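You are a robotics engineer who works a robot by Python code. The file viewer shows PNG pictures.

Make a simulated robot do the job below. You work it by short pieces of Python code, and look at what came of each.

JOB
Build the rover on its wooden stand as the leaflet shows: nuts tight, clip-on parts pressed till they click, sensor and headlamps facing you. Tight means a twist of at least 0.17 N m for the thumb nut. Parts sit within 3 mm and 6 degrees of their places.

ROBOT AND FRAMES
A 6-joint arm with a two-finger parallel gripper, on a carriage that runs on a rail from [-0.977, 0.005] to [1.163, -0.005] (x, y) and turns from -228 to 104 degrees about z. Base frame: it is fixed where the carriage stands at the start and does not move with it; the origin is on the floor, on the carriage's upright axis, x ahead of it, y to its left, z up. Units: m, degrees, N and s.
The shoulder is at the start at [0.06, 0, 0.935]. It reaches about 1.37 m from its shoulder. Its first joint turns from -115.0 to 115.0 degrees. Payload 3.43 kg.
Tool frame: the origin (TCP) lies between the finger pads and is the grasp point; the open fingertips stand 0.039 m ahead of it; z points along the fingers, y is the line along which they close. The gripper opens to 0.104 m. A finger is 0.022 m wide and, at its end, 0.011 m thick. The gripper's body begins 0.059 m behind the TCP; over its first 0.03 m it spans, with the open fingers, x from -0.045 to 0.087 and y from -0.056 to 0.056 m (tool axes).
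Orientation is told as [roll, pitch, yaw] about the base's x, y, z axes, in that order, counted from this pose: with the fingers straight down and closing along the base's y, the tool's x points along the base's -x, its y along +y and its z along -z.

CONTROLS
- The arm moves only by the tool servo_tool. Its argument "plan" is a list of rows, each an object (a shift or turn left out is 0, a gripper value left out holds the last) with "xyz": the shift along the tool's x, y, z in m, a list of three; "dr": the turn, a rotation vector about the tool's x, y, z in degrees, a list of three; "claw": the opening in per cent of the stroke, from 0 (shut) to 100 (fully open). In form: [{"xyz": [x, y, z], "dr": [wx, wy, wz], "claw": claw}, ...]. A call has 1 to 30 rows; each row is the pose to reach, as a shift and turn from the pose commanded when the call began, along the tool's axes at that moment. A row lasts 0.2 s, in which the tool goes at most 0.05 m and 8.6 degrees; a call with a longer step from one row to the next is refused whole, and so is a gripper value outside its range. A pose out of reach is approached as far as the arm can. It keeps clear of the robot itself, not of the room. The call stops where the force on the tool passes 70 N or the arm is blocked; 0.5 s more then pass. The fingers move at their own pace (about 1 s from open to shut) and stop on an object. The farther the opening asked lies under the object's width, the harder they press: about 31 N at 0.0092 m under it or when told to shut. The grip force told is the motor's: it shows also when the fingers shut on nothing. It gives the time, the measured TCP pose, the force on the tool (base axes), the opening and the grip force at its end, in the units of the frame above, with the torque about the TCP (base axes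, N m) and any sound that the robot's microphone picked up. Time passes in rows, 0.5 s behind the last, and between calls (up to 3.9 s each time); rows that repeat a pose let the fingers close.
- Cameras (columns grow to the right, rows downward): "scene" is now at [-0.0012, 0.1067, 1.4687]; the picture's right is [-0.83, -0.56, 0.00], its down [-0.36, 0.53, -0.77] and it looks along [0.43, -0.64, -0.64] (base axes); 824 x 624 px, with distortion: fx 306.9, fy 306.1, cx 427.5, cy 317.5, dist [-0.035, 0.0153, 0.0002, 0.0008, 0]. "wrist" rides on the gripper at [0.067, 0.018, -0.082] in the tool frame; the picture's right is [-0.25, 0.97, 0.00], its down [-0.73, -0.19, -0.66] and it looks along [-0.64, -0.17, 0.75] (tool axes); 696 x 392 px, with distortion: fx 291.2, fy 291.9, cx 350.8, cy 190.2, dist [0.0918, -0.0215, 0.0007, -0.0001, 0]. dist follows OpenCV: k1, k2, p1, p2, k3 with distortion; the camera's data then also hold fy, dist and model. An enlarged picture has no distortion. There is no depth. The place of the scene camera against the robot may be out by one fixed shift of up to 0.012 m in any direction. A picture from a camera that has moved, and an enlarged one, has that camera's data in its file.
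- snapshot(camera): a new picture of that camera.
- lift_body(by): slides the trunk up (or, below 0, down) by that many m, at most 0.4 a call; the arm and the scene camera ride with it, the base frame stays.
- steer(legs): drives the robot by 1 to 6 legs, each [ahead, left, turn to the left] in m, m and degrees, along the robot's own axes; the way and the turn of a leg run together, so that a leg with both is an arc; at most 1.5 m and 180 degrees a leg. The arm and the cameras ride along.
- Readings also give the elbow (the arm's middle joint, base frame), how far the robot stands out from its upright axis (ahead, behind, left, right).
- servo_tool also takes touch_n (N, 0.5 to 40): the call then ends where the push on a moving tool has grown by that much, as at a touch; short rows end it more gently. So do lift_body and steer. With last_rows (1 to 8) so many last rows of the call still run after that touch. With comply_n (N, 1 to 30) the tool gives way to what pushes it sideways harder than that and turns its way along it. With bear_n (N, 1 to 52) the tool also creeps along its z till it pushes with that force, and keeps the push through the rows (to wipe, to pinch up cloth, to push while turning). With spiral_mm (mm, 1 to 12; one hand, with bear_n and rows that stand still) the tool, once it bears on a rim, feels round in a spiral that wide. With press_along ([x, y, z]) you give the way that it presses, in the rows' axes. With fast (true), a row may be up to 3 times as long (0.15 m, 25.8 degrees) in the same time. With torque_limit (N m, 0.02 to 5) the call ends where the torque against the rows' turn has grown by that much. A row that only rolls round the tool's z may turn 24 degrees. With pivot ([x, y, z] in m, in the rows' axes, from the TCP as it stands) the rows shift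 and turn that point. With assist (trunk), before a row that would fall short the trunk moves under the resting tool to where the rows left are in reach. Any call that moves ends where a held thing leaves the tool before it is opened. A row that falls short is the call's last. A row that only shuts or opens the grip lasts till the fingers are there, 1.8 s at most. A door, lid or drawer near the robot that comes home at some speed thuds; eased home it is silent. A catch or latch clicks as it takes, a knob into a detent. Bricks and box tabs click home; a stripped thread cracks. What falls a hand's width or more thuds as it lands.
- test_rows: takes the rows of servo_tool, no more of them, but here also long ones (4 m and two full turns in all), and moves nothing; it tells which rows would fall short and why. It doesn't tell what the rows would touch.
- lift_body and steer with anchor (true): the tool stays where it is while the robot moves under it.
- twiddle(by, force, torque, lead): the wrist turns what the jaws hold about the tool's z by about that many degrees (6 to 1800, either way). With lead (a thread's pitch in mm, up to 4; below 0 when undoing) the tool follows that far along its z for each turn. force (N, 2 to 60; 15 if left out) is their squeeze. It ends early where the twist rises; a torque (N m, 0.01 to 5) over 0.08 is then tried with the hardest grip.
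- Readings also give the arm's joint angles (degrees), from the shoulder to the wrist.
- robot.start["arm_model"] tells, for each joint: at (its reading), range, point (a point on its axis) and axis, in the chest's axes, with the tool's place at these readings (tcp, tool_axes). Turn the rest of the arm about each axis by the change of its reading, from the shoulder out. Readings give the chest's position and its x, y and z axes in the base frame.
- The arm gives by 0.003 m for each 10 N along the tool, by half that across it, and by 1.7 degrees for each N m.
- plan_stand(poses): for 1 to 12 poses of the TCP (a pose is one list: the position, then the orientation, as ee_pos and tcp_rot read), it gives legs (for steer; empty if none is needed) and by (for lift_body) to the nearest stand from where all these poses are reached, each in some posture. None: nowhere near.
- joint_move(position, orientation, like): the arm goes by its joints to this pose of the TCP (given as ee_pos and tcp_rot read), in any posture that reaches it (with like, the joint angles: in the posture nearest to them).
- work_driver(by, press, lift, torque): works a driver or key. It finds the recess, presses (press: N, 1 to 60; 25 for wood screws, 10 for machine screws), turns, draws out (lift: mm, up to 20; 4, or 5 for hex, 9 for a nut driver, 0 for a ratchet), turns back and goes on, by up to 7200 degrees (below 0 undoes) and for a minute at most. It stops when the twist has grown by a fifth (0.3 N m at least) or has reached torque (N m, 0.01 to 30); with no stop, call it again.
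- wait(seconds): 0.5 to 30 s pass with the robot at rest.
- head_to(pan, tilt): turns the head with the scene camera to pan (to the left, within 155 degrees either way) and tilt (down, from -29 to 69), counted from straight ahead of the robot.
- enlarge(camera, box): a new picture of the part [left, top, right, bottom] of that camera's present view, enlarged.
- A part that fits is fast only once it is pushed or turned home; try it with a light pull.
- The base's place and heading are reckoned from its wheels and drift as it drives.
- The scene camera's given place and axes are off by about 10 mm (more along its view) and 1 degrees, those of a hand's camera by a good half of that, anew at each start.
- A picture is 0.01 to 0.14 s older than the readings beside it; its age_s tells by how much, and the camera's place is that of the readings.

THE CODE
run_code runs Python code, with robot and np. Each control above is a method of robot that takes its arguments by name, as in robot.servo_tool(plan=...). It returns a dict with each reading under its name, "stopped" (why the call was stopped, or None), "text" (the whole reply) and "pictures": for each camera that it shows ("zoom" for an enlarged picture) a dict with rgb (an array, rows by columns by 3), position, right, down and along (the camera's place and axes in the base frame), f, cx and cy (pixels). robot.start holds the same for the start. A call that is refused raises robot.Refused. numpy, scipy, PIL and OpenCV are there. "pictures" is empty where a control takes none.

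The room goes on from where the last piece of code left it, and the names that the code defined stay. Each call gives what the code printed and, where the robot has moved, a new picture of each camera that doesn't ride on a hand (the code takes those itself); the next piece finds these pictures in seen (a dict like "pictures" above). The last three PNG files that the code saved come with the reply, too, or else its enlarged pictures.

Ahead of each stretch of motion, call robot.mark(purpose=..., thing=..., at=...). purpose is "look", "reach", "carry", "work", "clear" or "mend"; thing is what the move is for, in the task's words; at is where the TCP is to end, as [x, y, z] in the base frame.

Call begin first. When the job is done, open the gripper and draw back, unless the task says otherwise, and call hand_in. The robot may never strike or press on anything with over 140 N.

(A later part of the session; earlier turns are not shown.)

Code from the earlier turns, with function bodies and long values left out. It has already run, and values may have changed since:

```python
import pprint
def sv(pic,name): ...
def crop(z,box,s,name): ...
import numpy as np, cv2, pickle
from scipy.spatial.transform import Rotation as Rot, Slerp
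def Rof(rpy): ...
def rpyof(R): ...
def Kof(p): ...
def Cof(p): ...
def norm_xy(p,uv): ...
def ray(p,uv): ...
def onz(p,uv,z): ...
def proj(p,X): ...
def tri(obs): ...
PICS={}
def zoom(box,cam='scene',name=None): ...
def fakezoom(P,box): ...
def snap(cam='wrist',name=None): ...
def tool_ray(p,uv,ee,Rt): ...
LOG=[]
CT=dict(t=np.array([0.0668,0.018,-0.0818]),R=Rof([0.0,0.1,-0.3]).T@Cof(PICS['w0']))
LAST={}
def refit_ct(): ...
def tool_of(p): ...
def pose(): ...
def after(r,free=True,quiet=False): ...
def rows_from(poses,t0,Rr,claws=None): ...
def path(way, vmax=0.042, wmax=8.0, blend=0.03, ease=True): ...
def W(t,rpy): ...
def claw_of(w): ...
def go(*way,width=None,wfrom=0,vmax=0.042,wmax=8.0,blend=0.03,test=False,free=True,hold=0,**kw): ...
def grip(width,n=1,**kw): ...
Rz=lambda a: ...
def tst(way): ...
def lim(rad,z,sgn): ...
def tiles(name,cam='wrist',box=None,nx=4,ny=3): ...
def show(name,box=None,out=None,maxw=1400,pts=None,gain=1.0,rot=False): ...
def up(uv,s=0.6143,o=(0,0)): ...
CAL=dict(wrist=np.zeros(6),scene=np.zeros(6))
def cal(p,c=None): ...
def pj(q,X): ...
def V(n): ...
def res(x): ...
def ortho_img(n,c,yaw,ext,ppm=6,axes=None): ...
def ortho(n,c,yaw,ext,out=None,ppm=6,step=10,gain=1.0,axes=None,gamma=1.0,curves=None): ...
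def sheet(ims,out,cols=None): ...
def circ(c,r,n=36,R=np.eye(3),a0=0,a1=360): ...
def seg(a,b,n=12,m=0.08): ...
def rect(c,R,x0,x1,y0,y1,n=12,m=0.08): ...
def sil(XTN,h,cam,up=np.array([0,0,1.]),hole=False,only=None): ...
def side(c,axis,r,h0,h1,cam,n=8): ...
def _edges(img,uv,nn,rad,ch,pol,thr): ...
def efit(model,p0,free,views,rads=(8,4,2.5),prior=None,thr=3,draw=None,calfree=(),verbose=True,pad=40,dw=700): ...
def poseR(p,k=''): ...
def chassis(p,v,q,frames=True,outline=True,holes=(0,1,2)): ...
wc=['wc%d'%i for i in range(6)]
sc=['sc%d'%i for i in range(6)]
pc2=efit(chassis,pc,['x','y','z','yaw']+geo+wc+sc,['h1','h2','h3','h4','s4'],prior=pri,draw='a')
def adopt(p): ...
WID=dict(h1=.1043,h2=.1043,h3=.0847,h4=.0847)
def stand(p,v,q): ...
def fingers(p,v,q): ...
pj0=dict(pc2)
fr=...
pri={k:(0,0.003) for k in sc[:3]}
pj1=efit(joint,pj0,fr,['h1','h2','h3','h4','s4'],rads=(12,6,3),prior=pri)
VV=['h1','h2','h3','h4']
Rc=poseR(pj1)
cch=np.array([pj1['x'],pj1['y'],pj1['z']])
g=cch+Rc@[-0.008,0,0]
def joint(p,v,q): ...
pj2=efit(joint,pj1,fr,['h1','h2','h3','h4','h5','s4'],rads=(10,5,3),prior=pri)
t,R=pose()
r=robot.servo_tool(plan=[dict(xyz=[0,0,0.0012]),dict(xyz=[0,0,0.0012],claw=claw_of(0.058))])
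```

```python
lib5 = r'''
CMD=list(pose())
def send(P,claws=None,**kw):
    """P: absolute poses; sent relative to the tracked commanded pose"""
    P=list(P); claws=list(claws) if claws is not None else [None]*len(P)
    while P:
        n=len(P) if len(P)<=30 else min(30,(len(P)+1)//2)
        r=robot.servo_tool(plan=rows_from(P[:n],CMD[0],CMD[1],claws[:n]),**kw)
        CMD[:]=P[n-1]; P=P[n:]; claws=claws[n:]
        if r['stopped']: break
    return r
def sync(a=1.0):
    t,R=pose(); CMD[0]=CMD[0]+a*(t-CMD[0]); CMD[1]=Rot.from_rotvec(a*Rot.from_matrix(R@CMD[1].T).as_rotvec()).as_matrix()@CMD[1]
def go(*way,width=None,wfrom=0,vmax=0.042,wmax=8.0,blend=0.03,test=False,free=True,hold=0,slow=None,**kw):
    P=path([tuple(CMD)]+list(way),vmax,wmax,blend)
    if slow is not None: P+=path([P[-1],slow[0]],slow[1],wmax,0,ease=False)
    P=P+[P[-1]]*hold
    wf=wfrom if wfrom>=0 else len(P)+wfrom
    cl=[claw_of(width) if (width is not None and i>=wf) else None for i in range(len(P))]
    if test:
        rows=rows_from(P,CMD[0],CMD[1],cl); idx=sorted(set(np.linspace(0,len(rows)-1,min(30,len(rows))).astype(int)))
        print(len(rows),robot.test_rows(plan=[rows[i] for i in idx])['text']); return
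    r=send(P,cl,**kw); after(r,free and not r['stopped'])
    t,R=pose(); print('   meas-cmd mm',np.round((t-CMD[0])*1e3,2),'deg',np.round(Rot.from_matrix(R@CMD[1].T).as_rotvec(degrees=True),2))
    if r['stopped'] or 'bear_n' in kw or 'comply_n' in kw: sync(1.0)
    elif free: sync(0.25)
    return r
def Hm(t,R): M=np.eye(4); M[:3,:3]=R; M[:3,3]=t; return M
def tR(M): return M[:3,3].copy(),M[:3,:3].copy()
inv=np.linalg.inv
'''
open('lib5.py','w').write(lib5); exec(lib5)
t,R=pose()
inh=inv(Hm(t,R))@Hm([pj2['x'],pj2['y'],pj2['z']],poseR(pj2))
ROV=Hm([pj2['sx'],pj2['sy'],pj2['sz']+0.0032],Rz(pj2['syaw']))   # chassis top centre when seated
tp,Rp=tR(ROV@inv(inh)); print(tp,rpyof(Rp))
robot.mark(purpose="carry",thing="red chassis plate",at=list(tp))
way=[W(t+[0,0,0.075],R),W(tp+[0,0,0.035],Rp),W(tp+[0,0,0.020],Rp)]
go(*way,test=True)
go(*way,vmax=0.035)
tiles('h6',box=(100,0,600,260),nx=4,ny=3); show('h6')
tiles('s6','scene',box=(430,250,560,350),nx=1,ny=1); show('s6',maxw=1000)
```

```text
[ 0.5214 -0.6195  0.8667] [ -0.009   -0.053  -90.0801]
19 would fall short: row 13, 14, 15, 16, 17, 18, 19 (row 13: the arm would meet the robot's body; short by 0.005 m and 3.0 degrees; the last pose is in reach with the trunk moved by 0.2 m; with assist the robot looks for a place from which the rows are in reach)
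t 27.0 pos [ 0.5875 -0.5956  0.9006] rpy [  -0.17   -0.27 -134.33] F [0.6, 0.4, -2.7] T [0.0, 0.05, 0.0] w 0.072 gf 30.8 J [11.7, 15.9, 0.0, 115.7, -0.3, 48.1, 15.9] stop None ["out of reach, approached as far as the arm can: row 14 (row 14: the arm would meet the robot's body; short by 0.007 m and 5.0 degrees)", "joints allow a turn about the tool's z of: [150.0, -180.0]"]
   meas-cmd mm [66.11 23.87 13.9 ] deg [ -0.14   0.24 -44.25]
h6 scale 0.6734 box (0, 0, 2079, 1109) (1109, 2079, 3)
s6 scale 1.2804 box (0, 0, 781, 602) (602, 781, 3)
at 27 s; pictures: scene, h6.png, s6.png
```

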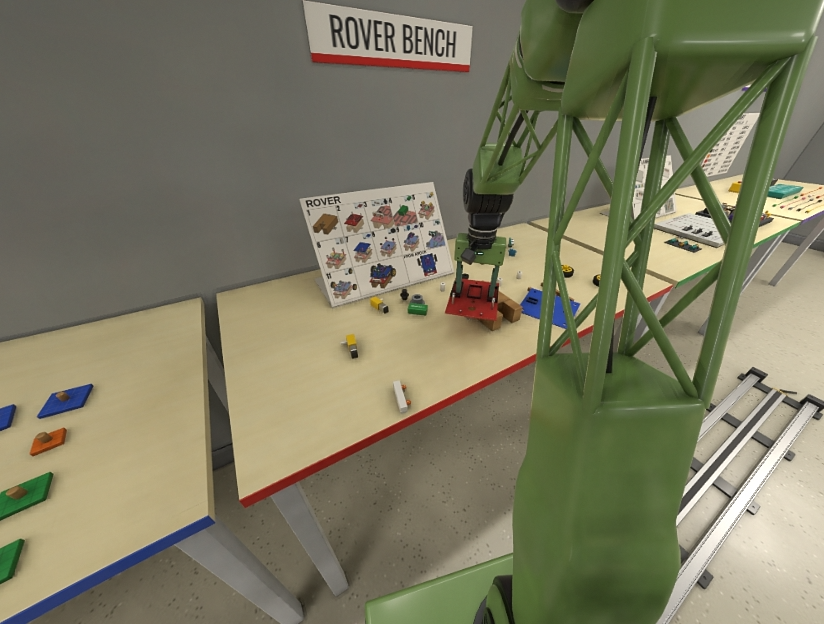

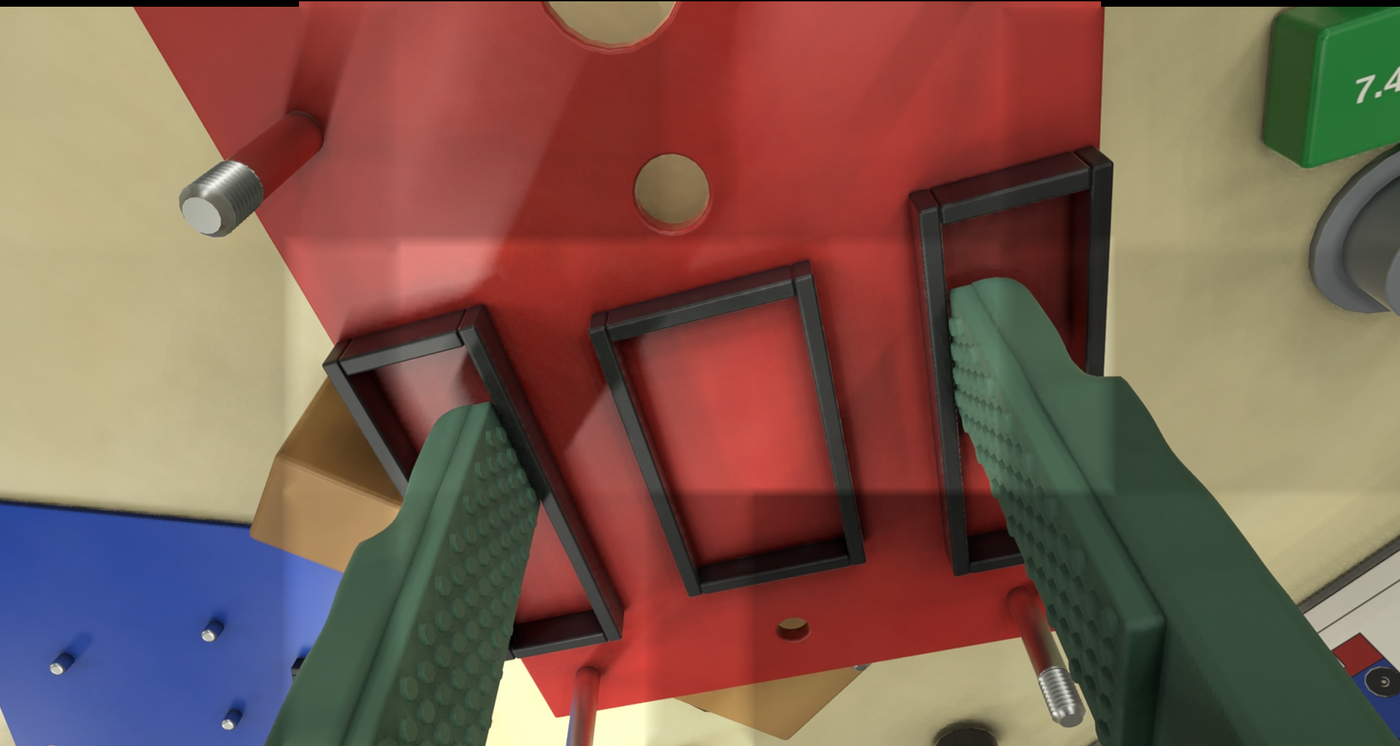

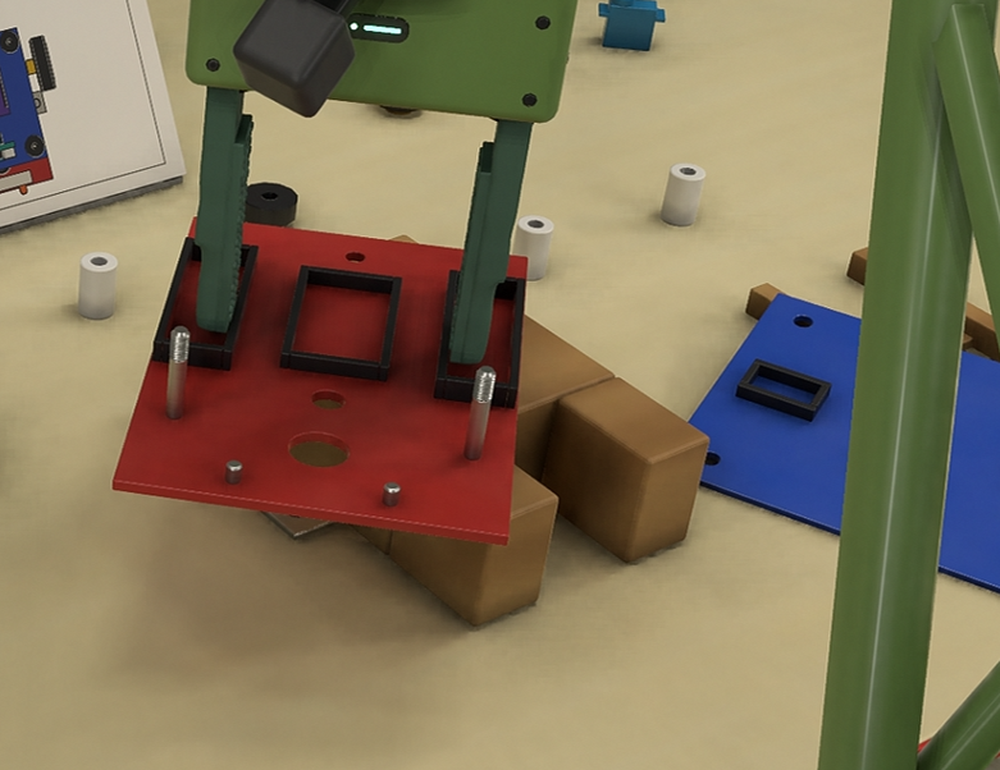

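```python
sync(1.0)
src=open('lib5.py').read()
src=src.replace("    r=send(P,cl,**kw); after","    rows=rows_from(P,CMD[0],CMD[1],cl); idx=sorted(set(np.linspace(0,len(rows)-1,min(30,len(rows))).astype(int)))\n    s=robot.test_rows(plan=[rows[i] for i in idx])['text']\n    if 'fall short' in s and 'assist' not in kw: raise RuntimeError(s)\n    r=send(P,cl,**kw); after")
src=src.replace("if r['stopped'] or 'bear_n'","if r['stopped'] or 'out of reach' in r['text'] or 'bear_n'").replace("if r['stopped']: break","if r['stopped'] or 'out of reach' in r['text']: break")
open('lib5.py','w').write(src); exec(src)
print(LAST['text'])
ch=np.array(LAST['chest position']); hd=LAST['robot x, y, heading'][2]; shd=ch+Rz(hd)@[0.06,0,0]
for az in(-21,-19,-17,-15,-13,13,15,17,19,20):
    t_=shd+Rz(hd+az)@[0.67,0,0]; t_[2]=0.9
    print(az,robot.test_rows(plan=rows_from([W(t_,-100)],CMD[0],CMD[1]))['text'][:200])
```

```text
time_s: 27.0
ee_pos: [0.5876, -0.5955, 0.9004]
tcp_rot: [-0.1, -0.3, -134.4]
contact_force: [0.6, 0.4, -2.7]
torque: [0.0, 0.05, 0.0]
grip_width: 0.072
grasp_force: 30.8
joint angles: [11.7, 15.9, 0.0, 115.7, -0.3, 48.1, 15.9]
elbow: [0.7662, -0.265, 1.3871]
out of reach, approached as far as the arm can: row 14 (row 14: the arm would meet the robot's body; short by 0.007 m and 5.0 degrees)
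joints allow a turn about the tool's z of: [150.0, -180.0]
trunk travel left (down, up): [-0.35, 0.64]
robot x, y, heading: [0.8959, -0.0046, -107.0]
stands out: [0.732, 0.272, 0.514, 2.054]
chest position: [0.8953, -0.0041, 0.7353]
chest axes: [[-0.2911, -0.9567, 0.0], [0.9567, -0.2911, 0.0], [0.0, 0.0, 1.0]]
head pan, tilt: [-15.0, 36.0]
-21 would fall short: row 1 (row 1: the arm would meet the robot's body; short by 0.122 m and 35.0 degrees; the last pose is in reach with the trunk moved by 0.2 m; with assist the robot looks for a place
-19 would fall short: row 1 (row 1: the arm would meet the robot's body; short by 0.104 m and 35.0 degrees; the last pose is in reach with the trunk moved by 0.2 m; with assist the robot looks for a place
-17 would fall short: row 1 (row 1: the arm would meet the robot's body; short by 0.087 m and 35.0 degrees; the last pose is in reach with the trunk moved by 0.2 m; with assist the robot looks for a place
-15 would fall short: row 1 (row 1: the arm would meet the robot's body; short by 0.073 m and 35.0 degrees; the last pose is in reach with the trunk moved by 0.2 m; with assist the robot looks for a place
-13 would fall short: row 1 (row 1: the arm would meet the robot's body; short by 0.064 m and 34.0 degrees; the last pose is in reach with the trunk moved by 0.2 m; with assist the robot looks for a place
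13 would fall short: row 1 (row 1: the arm would meet the robot's body; short by 0.013 m and 2.0 degrees; the last pose is in reach with the trunk moved by 0.2 m; with assist the robot looks for a place 
15 would fall short: row 1 (row 1: the arm would meet the robot's body; short by 0.037 m and 4.0 degrees; the last pose is in reach with the trunk moved by 0.2 m; with assist the robot looks for a place 
17 would fall short: row 1 (row 1: the arm would meet the robot's body; short by 0.063 m and 7.0 degrees; the last pose is in reach with the trunk moved by 0.2 m; with assist the robot looks for a place 
19 would fall short: row 1 (row 1: the arm would meet the robot's body; short by 0.085 m and 9.0 degrees; the last pose is in reach with the trunk moved by 0.2 m; with assist the robot looks for a place 
20 would fall short: row 1 (row 1: the arm would meet the robot's body; short by 0.098 m and 10.0 degrees; the last pose is in reach with the trunk moved by 0.2 m; with assist the robot looks for a place
at 27 s; pictures: scene
```

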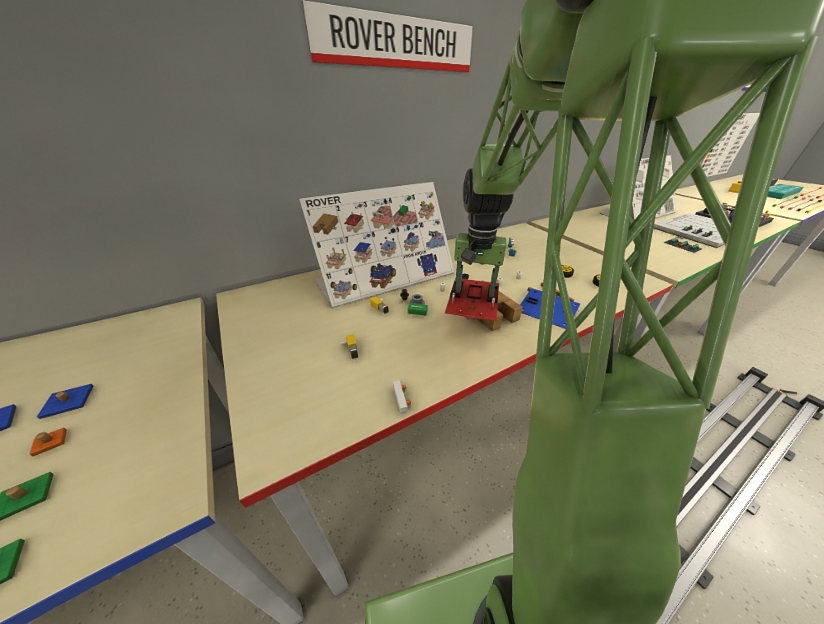

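```python
for rad,z in((0.45,0.62),(0.465,0.62),(1.1,0.9),(1.12,0.87)):
    t_=shd+Rz(hd)@[rad,0,0]; t_[2]=z
    print(rad,z,robot.test_rows(plan=rows_from([W(t_,-100)],CMD[0],CMD[1]))['text'][:260])
for nm,pp in dict(lamp=(0.885,-0.47),).items():
    print(robot.test_rows(plan=rows_from([W([*pp,0.826],-100)],CMD[0],CMD[1]))['text'])
def onzc(n,uv,z):
    q=V(n); x=(np.array(uv,float)-[q['cx'],q['cy']])/q['f']; d=q['right']*x[0]+q['down']*x[1]+q['along']; return q['position']+d*(z-q['position'][2])/d[2]
PP={k:onzc('s4',up(uv,.6958),z) for k,(uv,z) in dict(lamp=((362,694),0.797),motorA=((113,430),0.802),motorB=((252,218),0.802),caster=((386,158),0.818),battery=((455,243),0.797),sp2=((877,100),0.804),sp3=((979,65),0.804)).items()}
pprint.pprint(PP)
P6=lambda k,z,yaw:[*map(float,PP[k][:2]),z,0,0,yaw]
stp=[[0.476,-0.63,0.87,0,0,-90],[0.566,-0.63,0.87,0,0,-90],[0.47,-0.566,0.88,0,0,-90]]
for lst in([P6('lamp',0.826,-90),P6('motorA',0.826,-70),P6('motorB',0.826,-70),P6('caster',0.84,-90)]+stp,[P6('lamp',0.826,-90)]+stp):
    print(robot.plan_stand(poses=lst)['text'])
```

```text
0.45 0.62 would fall short: row 1 (row 1: joint 3 at its end (1 is at the shoulder); short by 0.017 m and 2.0 degrees; the last pose is in reach with the trunk moved by -0.05 m; with assist the robot looks for a place from which the rows are in reach)
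0.465 0.62 every row is in reach
1.1 0.9 would fall short: row 1 (row 1: the arm is stretched; short by 0.011 m and 1.0 degrees; the last pose is in reach with the trunk moved by 0.05 m; with assist the robot looks for a place from which the rows are in reach)
1.12 0.87 would fall short: row 1 (row 1: the arm is stretched; short by 0.022 m and 1.0 degrees; the last pose is in reach with the trunk moved by 0.1 m; with assist the robot looks for a place from which the rows are in reach)
would fall short: row 1 (row 1: the arm would meet the robot's body; short by 0.048 m and 5.0 degrees; the last pose is in reach with the trunk moved by 0.55 m; with assist the robot looks for a place from which the rows are in reach)
{'battery': array([ 0.6902, -0.7026,  0.797 ]),
 'caster': array([ 0.6968, -0.7671,  0.818 ]),
 'lamp': array([ 0.8739, -0.4582,  0.797 ]),
 'motorA': array([ 0.9026, -0.6444,  0.802 ]),
 'motorB': array([ 0.7768, -0.7716,  0.802 ]),
 'sp2': array([ 0.3926, -0.6988,  0.804 ]),
 'sp3': array([ 0.3037, -0.7006,  0.804 ])}
legs: None
by: None
legs: None
by: None
at 27 s; pictures: scene
```

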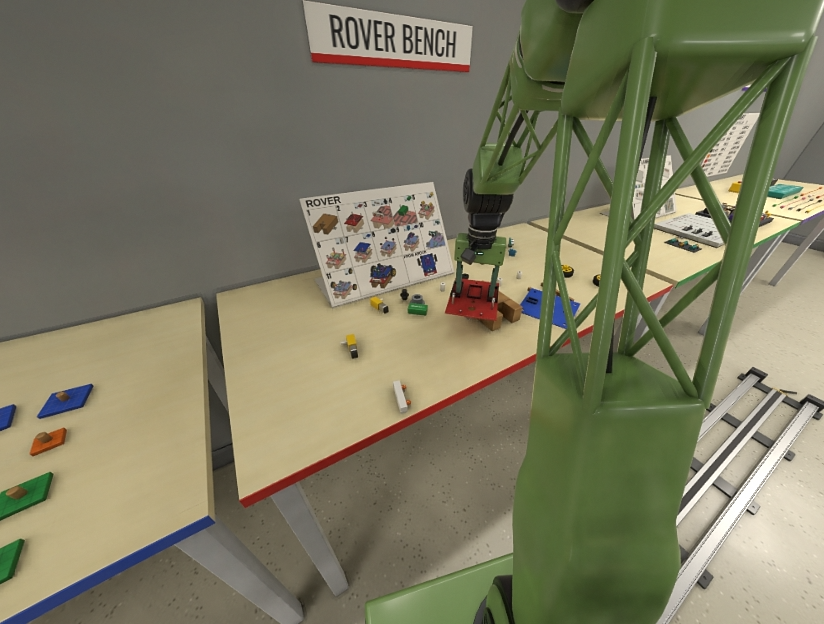

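```python
robot.mark(purpose="mend",thing="red chassis plate",at=[0.5875,-0.5956,0.9006])
r=robot.lift_body(by=0.2,anchor=True); after(r)
h=np.radians(-127); d=0.244
r=robot.steer(legs=[[0,0,-20],[d*np.cos(h),-d*np.sin(h),0]],anchor=True); after(r); print(r['text'])
sync(1.0)
```

```text
t 30.4 pos [ 0.5868 -0.5958  0.9001] rpy [  -0.2    -0.18 -134.6 ] F [-0.9, -0.5, -2.3] T [-0.02, 0.02, 0.0] w 0.072 gf 30.7 J [11.7, 29.2, 0.0, 126.6, -0.6, 24.0, 16.4] stop None []
t 39.0 pos [ 0.5866 -0.5948  0.901 ] rpy [  -0.12   -0.25 -134.36] F [0.4, 0.0, -2.8] T [-0.02, 0.0, -0.01] w 0.072 gf 30.6 J [6.7, 36.2, 0.0, 108.5, -0.1, 35.0, 0.8] stop None []
time_s: 39.0
ee_pos: [0.5846, -0.5946, 0.9006]
tcp_rot: [0.0, -0.3, -134.4]
contact_force: [0.4, 0.0, -2.8]
torque: [-0.02, 0.0, -0.01]
grip_width: 0.072
grasp_force: 30.6
joint angles: [6.7, 36.2, 0.0, 108.5, -0.1, 35.0, 0.8]
elbow: [0.7981, -0.3738, 1.4656]
trunk travel left (down, up): [-0.55, 0.44]
robot x, y, heading: [1.1424, -0.0037, -126.9]
stands out: [1.51, 0.261, 0.386, 1.962]
chest position: [1.1398, -0.0051, 0.9346]
chest axes: [[-0.6013, -0.799, -0.0001], [0.799, -0.6013, 0.0], [0.0, 0.0, 1.0]]
head pan, tilt: [-15.0, 36.0]
at 39 s; pictures: scene
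```

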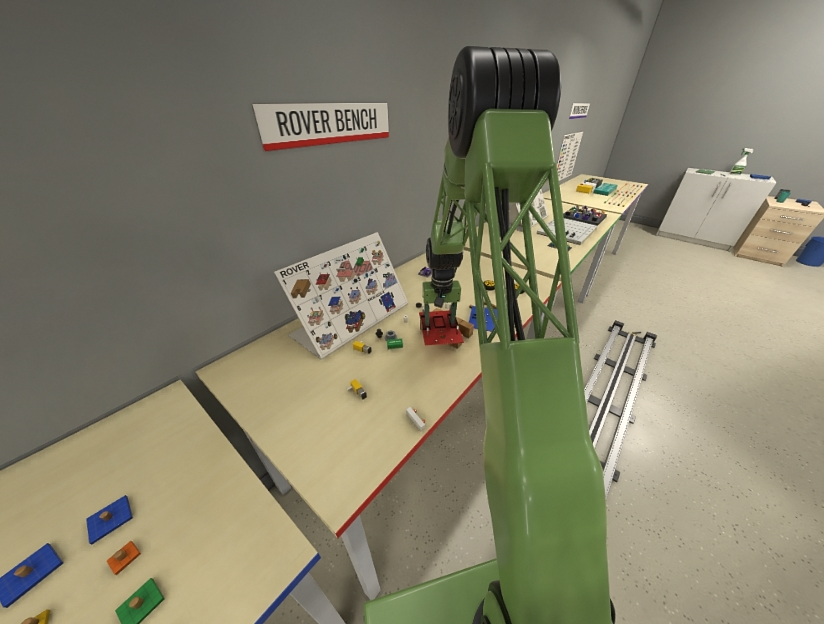

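```python
tiles('h7',box=(100,0,600,260),nx=4,ny=3); show('h7')
tiles('s7','scene',box=(330,270,520,440),nx=2,ny=2); show('s7')
def match(nA,nB,X,half=8,ppm=6,srch=8,yaw=0):
    """shift (m) of the scene patch about X (horizontal plane) from view A to view B"""
    a=ortho_img(nA,X,yaw,(-half,half,-half,half),ppm); b=ortho_img(nB,X,yaw,(-half-srch,half+srch,-half-srch,half+srch),ppm)
    c=cv2.matchTemplate(b.astype(np.float32),a.astype(np.float32),cv2.TM_CCOEFF_NORMED); j,i=np.unravel_index(c.argmax(),c.shape)
    j=int(np.clip(j,1,c.shape[0]-2)); i=int(np.clip(i,1,c.shape[1]-2))
    sub=lambda a,b,c:0.5*(a-c)/(a-2*b+c)
    return Rz(yaw)@np.array([(i+sub(*c[j,i-1:i+2]))/ppm-srch,-((j+sub(*c[j-1:j+2,i]))/ppm-srch),0])*1e-3,float(c.max())
for uv,z in(((60,665),0.797),((212,632),0.797),((231,720),0.799),((280,460),0.8244),((256,530),0.8244),((1305,150),0.797),((1365,95),0.797),((1325,270),0.783),((785,728),0.8244),((1355,660),0.80)):
    X=onzc('h6',up(uv,.6734),z); print(uv,X,match('h6','h7',X,half=5))
```

```text
h7 scale 0.6734 box (0, 0, 2079, 1109) (1109, 2079, 3)
s7 scale 0.8354 box (0, 0, 1335, 1197) (1197, 1335, 3)
(60, 665) [ 0.3538 -0.4845  0.797 ] (array([-0.001 ,  0.0008,  0.    ]), 0.9918957352638245)
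(212, 632) [ 0.396  -0.5244  0.797 ] (array([-0.0009,  0.0007,  0.    ]), 0.9922470450401306)
(231, 720) [ 0.3557 -0.5392  0.799 ] (array([-0.001 ,  0.0007,  0.    ]), 0.9934402704238892)
(280, 460) [ 0.4999 -0.5309  0.8244] (array([-0.0007,  0.0007,  0.    ]), 0.9928766489028931)
(256, 530) [ 0.4756 -0.5309  0.8244] (array([-0.0008,  0.0007,  0.    ]), 0.9953292608261108)
(1305, 150) [ 0.6661 -0.6917  0.797 ] (array([-0.0005,  0.0007,  0.    ]), 0.994927167892456)
(1365, 95) [ 0.6789 -0.6925  0.797 ] (array([-0.0005,  0.0007,  0.    ]), 0.9708675742149353)
(1325, 270) [ 0.6527 -0.7313  0.783 ] (array([-0.0004,  0.0009,  0.    ]), 0.9935911297798157)
(785, 728) [ 0.4778 -0.687   0.8244] (array([-0.0006,  0.0005,  0.    ]), 0.9890565872192383)
(1355, 660) [ 0.5768 -0.8454  0.8   ] (array([-0.0007,  0.0006,  0.    ]), 0.795600414276123)
at 39 s; pictures: h7.png, s7.png
```

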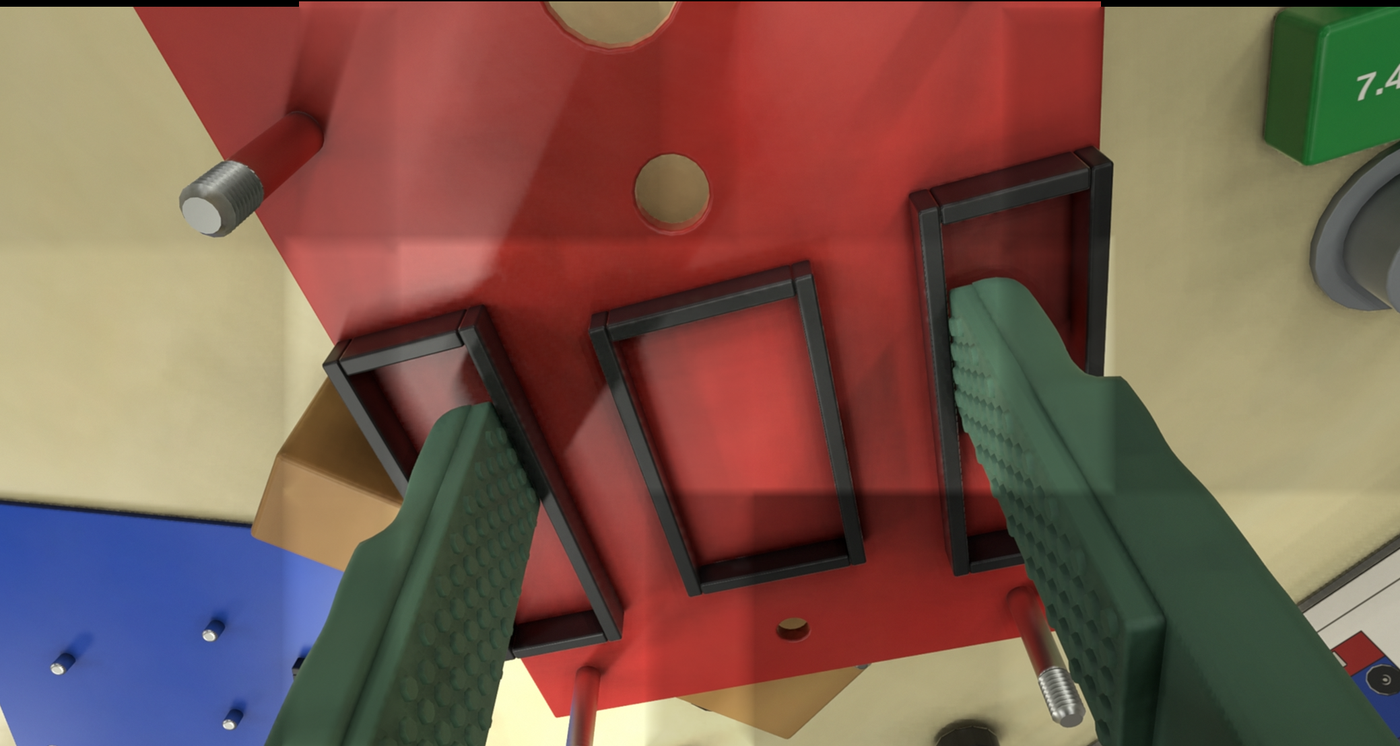

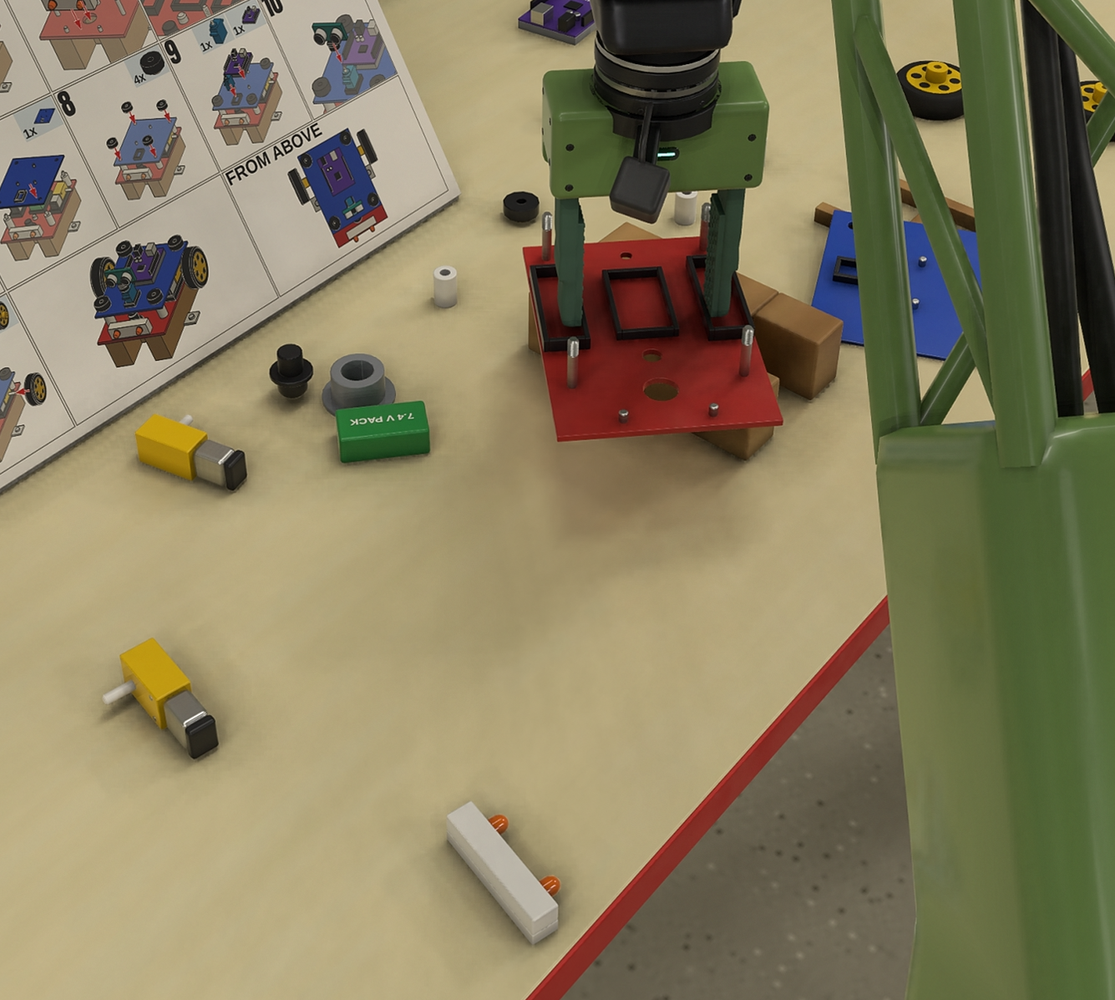

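```python
def shift_old(names,d,dyaw=0,about=(0.52,-0.61,0)):
    for n in names:
        M=PICS[n]; M['position']=Rz(dyaw)@(np.array(M['position'])-about)+about+d
        for k in('right','down','along'): M[k]=Rz(dyaw)@np.array(M[k])
dr=np.array([-0.0007,0.0007,0])
shift_old(['h1','h2','h3','h4','h5','h6','s2','s3','s4','s6'],dr); ROV[:3,3]+=dr
for k in PP: PP[k]=PP[k]+dr
def p_of(M,base=None,k=''):
    p=dict(base or {}); e=Rot.from_matrix(M[:3,:3]).as_euler('xyz',degrees=True)
    p.update({k+'x':M[0,3],k+'y':M[1,3],k+'z':M[2,3],k+'rx':e[0],k+'ry':e[1],k+'yaw':e[2]}); return p
def M_of(p,k=''): return Hm([p[k+'x'],p[k+'y'],p[k+'z']],poseR(p,k))
P6f=['x','y','z','rx','ry','yaw']
CH=dict(pj2)
for k in('ba','bb','bh','my','ma','mb','mh','fx','wall'): CH[k]=pc2[k]
Tt=Hm(*tool_of(PICS['h7']))
pf=efit(lambda p,v,q:chassis(p,v,q,frames=False),p_of(Tt@inh,CH),P6f,['h7'],rads=(12,6,3))
inh2=inv(Tt)@M_of(pf); print(inh[:3,3],inh2[:3,3],Rot.from_matrix(inh2[:3,:3]@inh[:3,:3].T).as_rotvec(degrees=True))
```

```text
x=0.59157(0.00004)  y=-0.58948(0.00003)  z=0.86065(0.00005)  rx=0.17195(0.05993)  ry=0.06473(0.03161)  yaw=45.72423(0.04152)
{'h7': (60, 0.21)}
[ 0.0082 -0.0002  0.0391] [ 0.0075 -0.0001  0.0403] [ 0.0564  0.1322 -0.0344]
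at 39 s; pictures: none, as the robot has not moved
```

```python
tp,Rp=tR(ROV@inv(inh2)); print(tp,rpyof(Rp))
robot.mark(purpose="carry",thing="red chassis plate",at=list(tp))
go(W(tp+[0,0,0.03],Rp),W(tp+[0,0,0.016],Rp),vmax=0.025,blend=0.015)
tiles('h8',box=(100,0,600,260),nx=4,ny=3)
Tt=Hm(*tool_of(PICS['h8']))
pf=efit(lambda p,v,q:chassis(p,v,q,frames=False),p_of(Tt@inh2,CH),P6f,['h8'],rads=(6,3))
print(inv(Tt)@M_of(pf)[:,3], 'rel. to seat',inv(ROV)@M_of(pf)[:,3])
q=V('h8'); pts=np.vstack([pj(q,circ(ROV[:3,3]+ROV[:3,:3]@[hx,0,0.0088],r_,16)[0]) for hx,r_ in((0.024,0.003),(-0.0695,0.001))])
show('h8',pts=pts); show('h8',(850,150,1150,400),'a',pts=pts,maxw=800)
zoom([420,290,490,360],'scene','b')
```

```text
[ 0.5206 -0.618   0.868 ] [  0.0475  -0.1851 -90.1145]
t 41.0 pos [ 0.5198 -0.6201  0.8844] rpy [ -0.15  -0.29 -90.38] F [0.7, -1.0, -2.2] T [-0.02, -0.02, 0.0] w 0.072 gf 30.8 J [8.9, 40.8, 0.0, 100.2, 0.3, 38.6, -45.8] stop None ["joints allow a turn about the tool's z of: [210.0, -120.0]"]
   meas-cmd mm [-0.8  -2.06  0.38] deg [-0.11  0.2  -0.27]
x=0.51966(0.00003)  y=-0.61279(0.00004)  z=0.84400(0.00005)  rx=0.18061(0.06369)  ry=0.10948(0.03234)  yaw=89.72479(0.03768)
{'h8': (57, 0.19)}
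[ 0.0075 -0.0001  0.0403  1.    ] rel. to seat [-0.0021  0.0009  0.0164  1.    ]
h8 scale 0.6734 box (0, 0, 2079, 1109) (1109, 2079, 3)
a scale 2.6667 box (850, 150, 1150, 400) (1109, 2079, 3)
at 41 s; pictures: scene, h8.png, a.png, b.png
```

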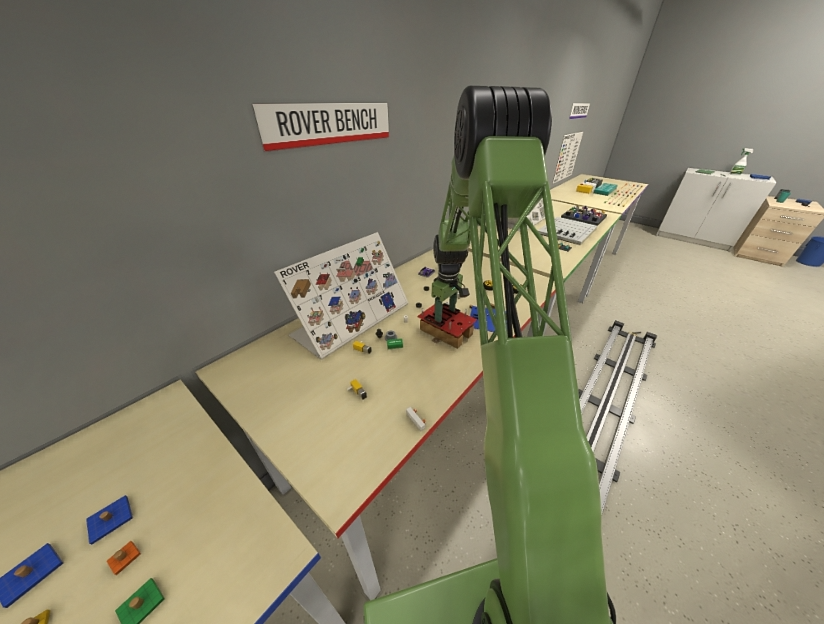

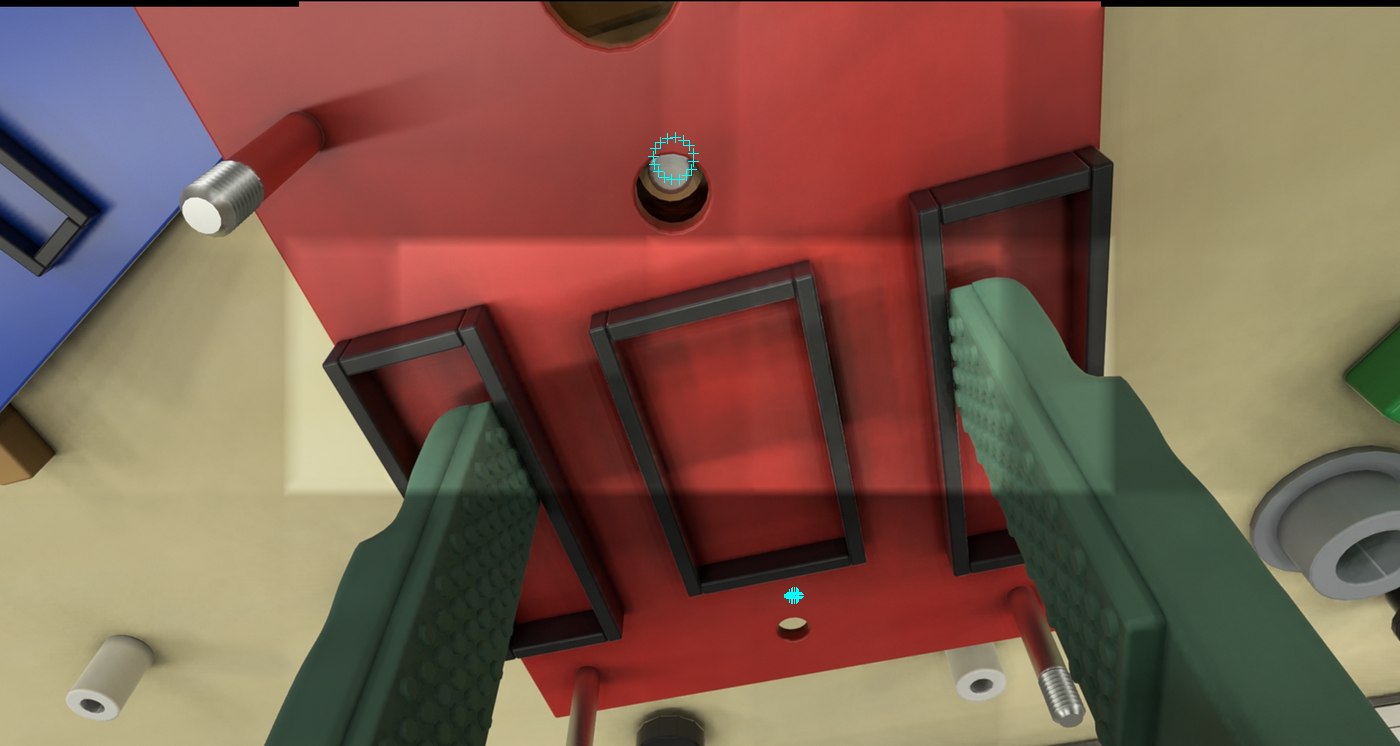

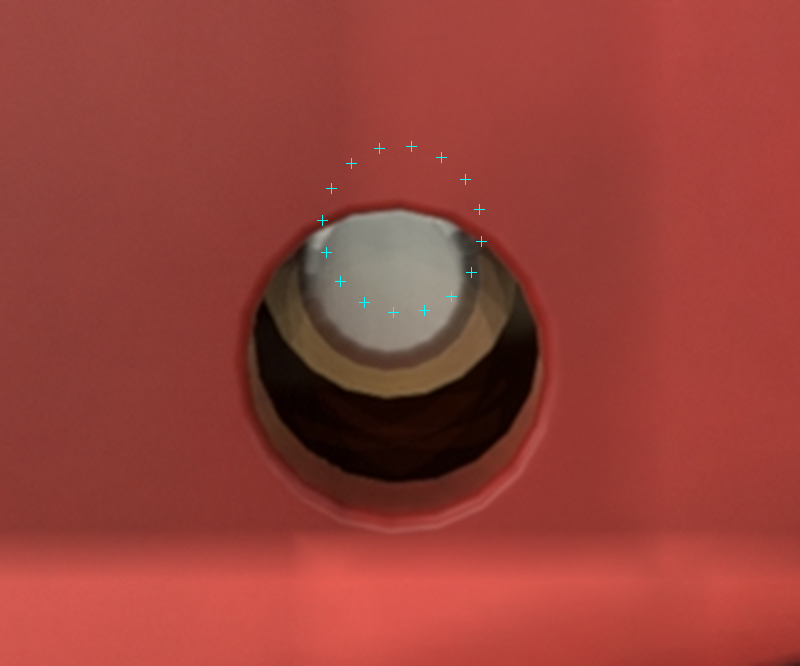

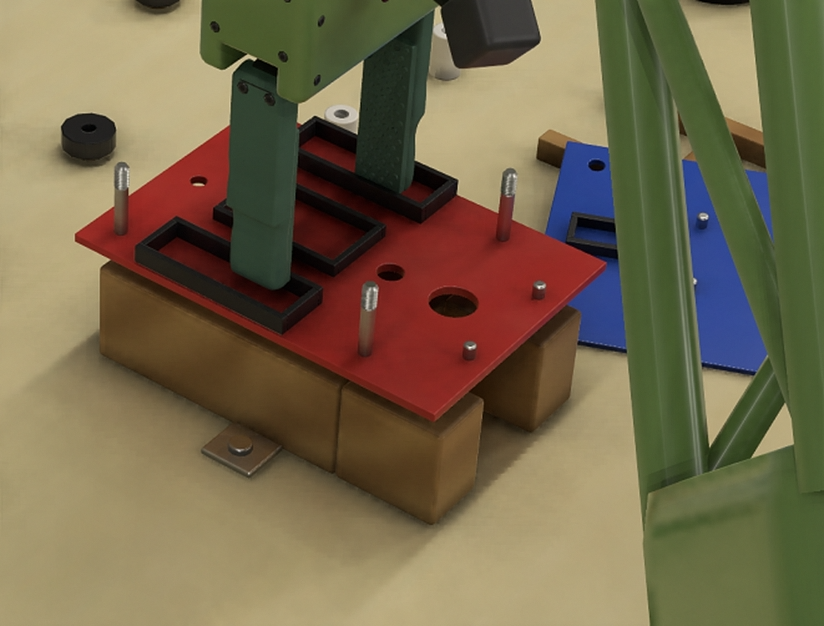

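```python
for nm,uv,z in(('sp1',(981,685),0.8035),('sp2',(92,705),0.8035),('cup',(1385,555),0.803),('frame',(40,270),0.795)):
    X=onzc('h8',up(uv,.6734),z); print(nm,X)
    for o in('h1','h2','h3','h7','s4','s7'):
        u=pj(V(o),X)[0]; H,Wd=PICS[o]['rgb'].shape[:2]
        if 0<u[0]<Wd and 0<u[1]<H: d,c=match('h8',o,X,half=5 ,srch=6); print('    ',o,np.round(d*1e3,2),round(c,2))
# are camera places noisy at rest?
for i in range(3):
    print(pose()[0])
E=np.array([l[0]-(l[2]-l[3]@CT['R'].T@CT['t']) for l in LOG]); print(np.round(E*1e3,1))
```

```text
sp1 [ 0.564  -0.7632  0.8035]
     h1 [1.47 0.59 0.  ] 0.98
     h2 [2.55 1.36 0.  ] 0.98
     h3 [0.69 6.02 0.  ] 0.47
     h7 [-3.07 -3.18  0.  ] 0.48
     s4 [2.06 0.47 0.  ] 0.64
     s7 [ 3.29 -1.59  0.  ] 0.97
sp2 [ 0.3018 -0.7018  0.8035]
     h1 [ 3.57 -7.29  0.  ] 0.49
     h2 [-3.32  1.95  0.  ] 0.16
     h3 [-2.75 -5.52  0.  ] 0.29
     s4 [0.1  1.02 0.  ] 0.98
     s7 [ 4.02 -3.67  0.  ] 0.74
cup [ 0.6687 -0.7385  0.803 ]
     h1 [-3.9  -7.34  0.  ] 0.5
     h2 [-0.65  0.87  0.  ] 0.55
     h3 [0.26 1.08 0.  ] 0.65
     s4 [-0.84  0.6   0.  ] 0.51
     s7 [-6.97 -6.38  0.  ] 0.58
frame [ 0.3807 -0.5848  0.795 ]
     h1 [0.87 1.64 0.  ] 0.86
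     h2 [-2.18  6.62  0.  ] 0.46
     h3 [-1.98  1.23  0.  ] 0.96
     h7 [-14.54   7.07   0.  ] 0.4
     s4 [-1.62 -1.1   0.  ] 0.85
     s7 [ 0.46 -1.55  0.  ] 0.88
[ 0.5198 -0.6201  0.8844]
[ 0.5198 -0.6201  0.8844]
[ 0.5198 -0.6201  0.8844]
[[-0.1 -0.3  0.7]
 [-1.2  0.9  2.5]
 [-0.1  0.8  1. ]
 [ 0.1 -0.6 -0.8]
 [ 0.1 -0.6 -0.9]
 [-0.5  0.1 -1.7]
 [-0.1  0.7 -0.8]
 [-1.7  0.9 -0.9]
 [ 0.1  0.1 -0.2]
 [-0.7 -0.5 -1.2]
 [-2.   0.2 -0.4]
 [ 0.8  0.8 -1.3]]
at 41 s; pictures: none, as the robot has not moved
```

```python
CH0=dict(CH); CH0['x']+=dr[0];CH0['y']+=dr[1];CH0['sx']+=dr[0];CH0['sy']+=dr[1]
for v in('h1','h2','h3','h4','h5'):
    p0=dict(CH0); ks=[v+'_%d'%i for i in range(6)]; p0.update({k:0 for k in ks})
    p1=efit(lambda p,v,q:chassis(p,v,q,frames=False)+(stand(p,v,q) if v in('h1','h2','h3') else []),p0,ks[:3],[v],rads=(12,6,3),verbose=False)
    print(v,'shift only (base mm)',np.round(Cof(PICS[v])@np.array([p1[k] for k in ks[:3]])*1e3,2))
    p1=efit(lambda p,v,q:chassis(p,v,q,frames=False)+(stand(p,v,q) if v in('h1','h2','h3') else []),p0,ks,[v],rads=(12,6,3),verbose=False)
    print('    6dof',np.round(Cof(PICS[v])@np.array([p1[k] for k in ks[:3]])*1e3,2),np.round(np.degrees(Cof(PICS[v])@np.array([p1[k] for k in ks[3:]])),2))
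```

```text
h1 shift only (base mm) [ 0.23  0.04 -0.14]
    6dof [ 1.36  0.44 -0.75] [-0.05  0.13 -0.01]
h2 shift only (base mm) [-0.01  0.02  0.38]
    6dof [ 0.97  0.23 -0.26] [-0.08  0.16 -0.07]
h3 shift only (base mm) [-0.18  0.13 -0.12]
    6dof [ 0.38 -0.57 -0.8 ] [0.17 0.17 0.06]
h4 shift only (base mm) [ 0.38 -0.2   0.71]
    6dof [ 0.26 -0.81  0.57] [ 0.13 -0.01 -0.08]
h5 shift only (base mm) [-0.08 -0.46  0.12]
    6dof [ 0.15 -0.64 -0.31] [0.14 0.08 0.09]
at 41 s; pictures: none, as the robot has not moved
```

```python
src=open('lib5.py').read().replace("elif free: sync(0.25)","").replace("CMD=list(pose())","")
open('lib5.py','w').write(src); exec(src)
CMD[:]=[tp+[0,0,0.016],Rp]
robot.mark(purpose="carry",thing="red chassis plate",at=list(tp))
r=go(W(tp+[0,0.0003,0.011],Rp),W(tp+[0,0.0003,-0.003],Rp),vmax=0.004,blend=0,touch_n=8,free=False)
print(r['text'])
tiles('h9',box=(100,0,600,260),nx=4,ny=3); show('h9')
zoom([420,290,490,360],'scene','b')
```

```text
t 42.9 pos [ 0.5218 -0.6194  0.8684] rpy [ -0.03  -0.32 -90.35] F [-0.1, 0.1, -2.0] T [-0.01, -0.02, 0.02] w 0.072 gf 30.9 J [9.0, 41.7, 0.0, 100.6, 0.3, 37.4, -45.9] stop stopped in row 6: the force on the tool changed by as much as was asked; the commanded pose now lies on the row's line, as far along as the tool got ["joints allow a turn about the tool's z of: [210.0, -120.0]", "stopped in row 6: the force on the tool changed by as much as was asked; the commanded pose now lies on the row's line, as far along as the tool got"]
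   meas-cmd mm [ 1.2  -1.7   3.37] deg [-0.13  0.08 -0.24]
time_s: 42.9
ee_pos: [0.5204, -0.6183, 0.8681]
tcp_rot: [0.0, -0.3, -90.4]
contact_force: [-0.1, 0.1, -2.0]
torque: [-0.01, -0.02, 0.02]
grip_width: 0.072
grasp_force: 30.9
joint angles: [9.0, 41.7, 0.0, 100.6, 0.3, 37.4, -45.9]
elbow: [0.7523, -0.3948, 1.4197]
joints allow a turn about the tool's z of: [210.0, -120.0]
trunk travel left (down, up): [-0.55, 0.44]
robot x, y, heading: [1.1425, -0.0037, -126.9]
stands out: [1.51, 0.261, 0.386, 1.962]
chest position: [1.1399, -0.0051, 0.9345]
chest axes: [[-0.6013, -0.799, -0.0001], [0.799, -0.6013, 0.0], [-0.0001, -0.0001, 1.0]]
head pan, tilt: [-15.0, 36.0]
stopped in row 6: the force on the tool changed by as much as was asked; the commanded pose now lies on the row's line, as far along as the tool got
h9 scale 0.6734 box (0, 0, 2079, 1109) (1109, 2079, 3)
at 43 s; pictures: scene, h9.png, b.png
```

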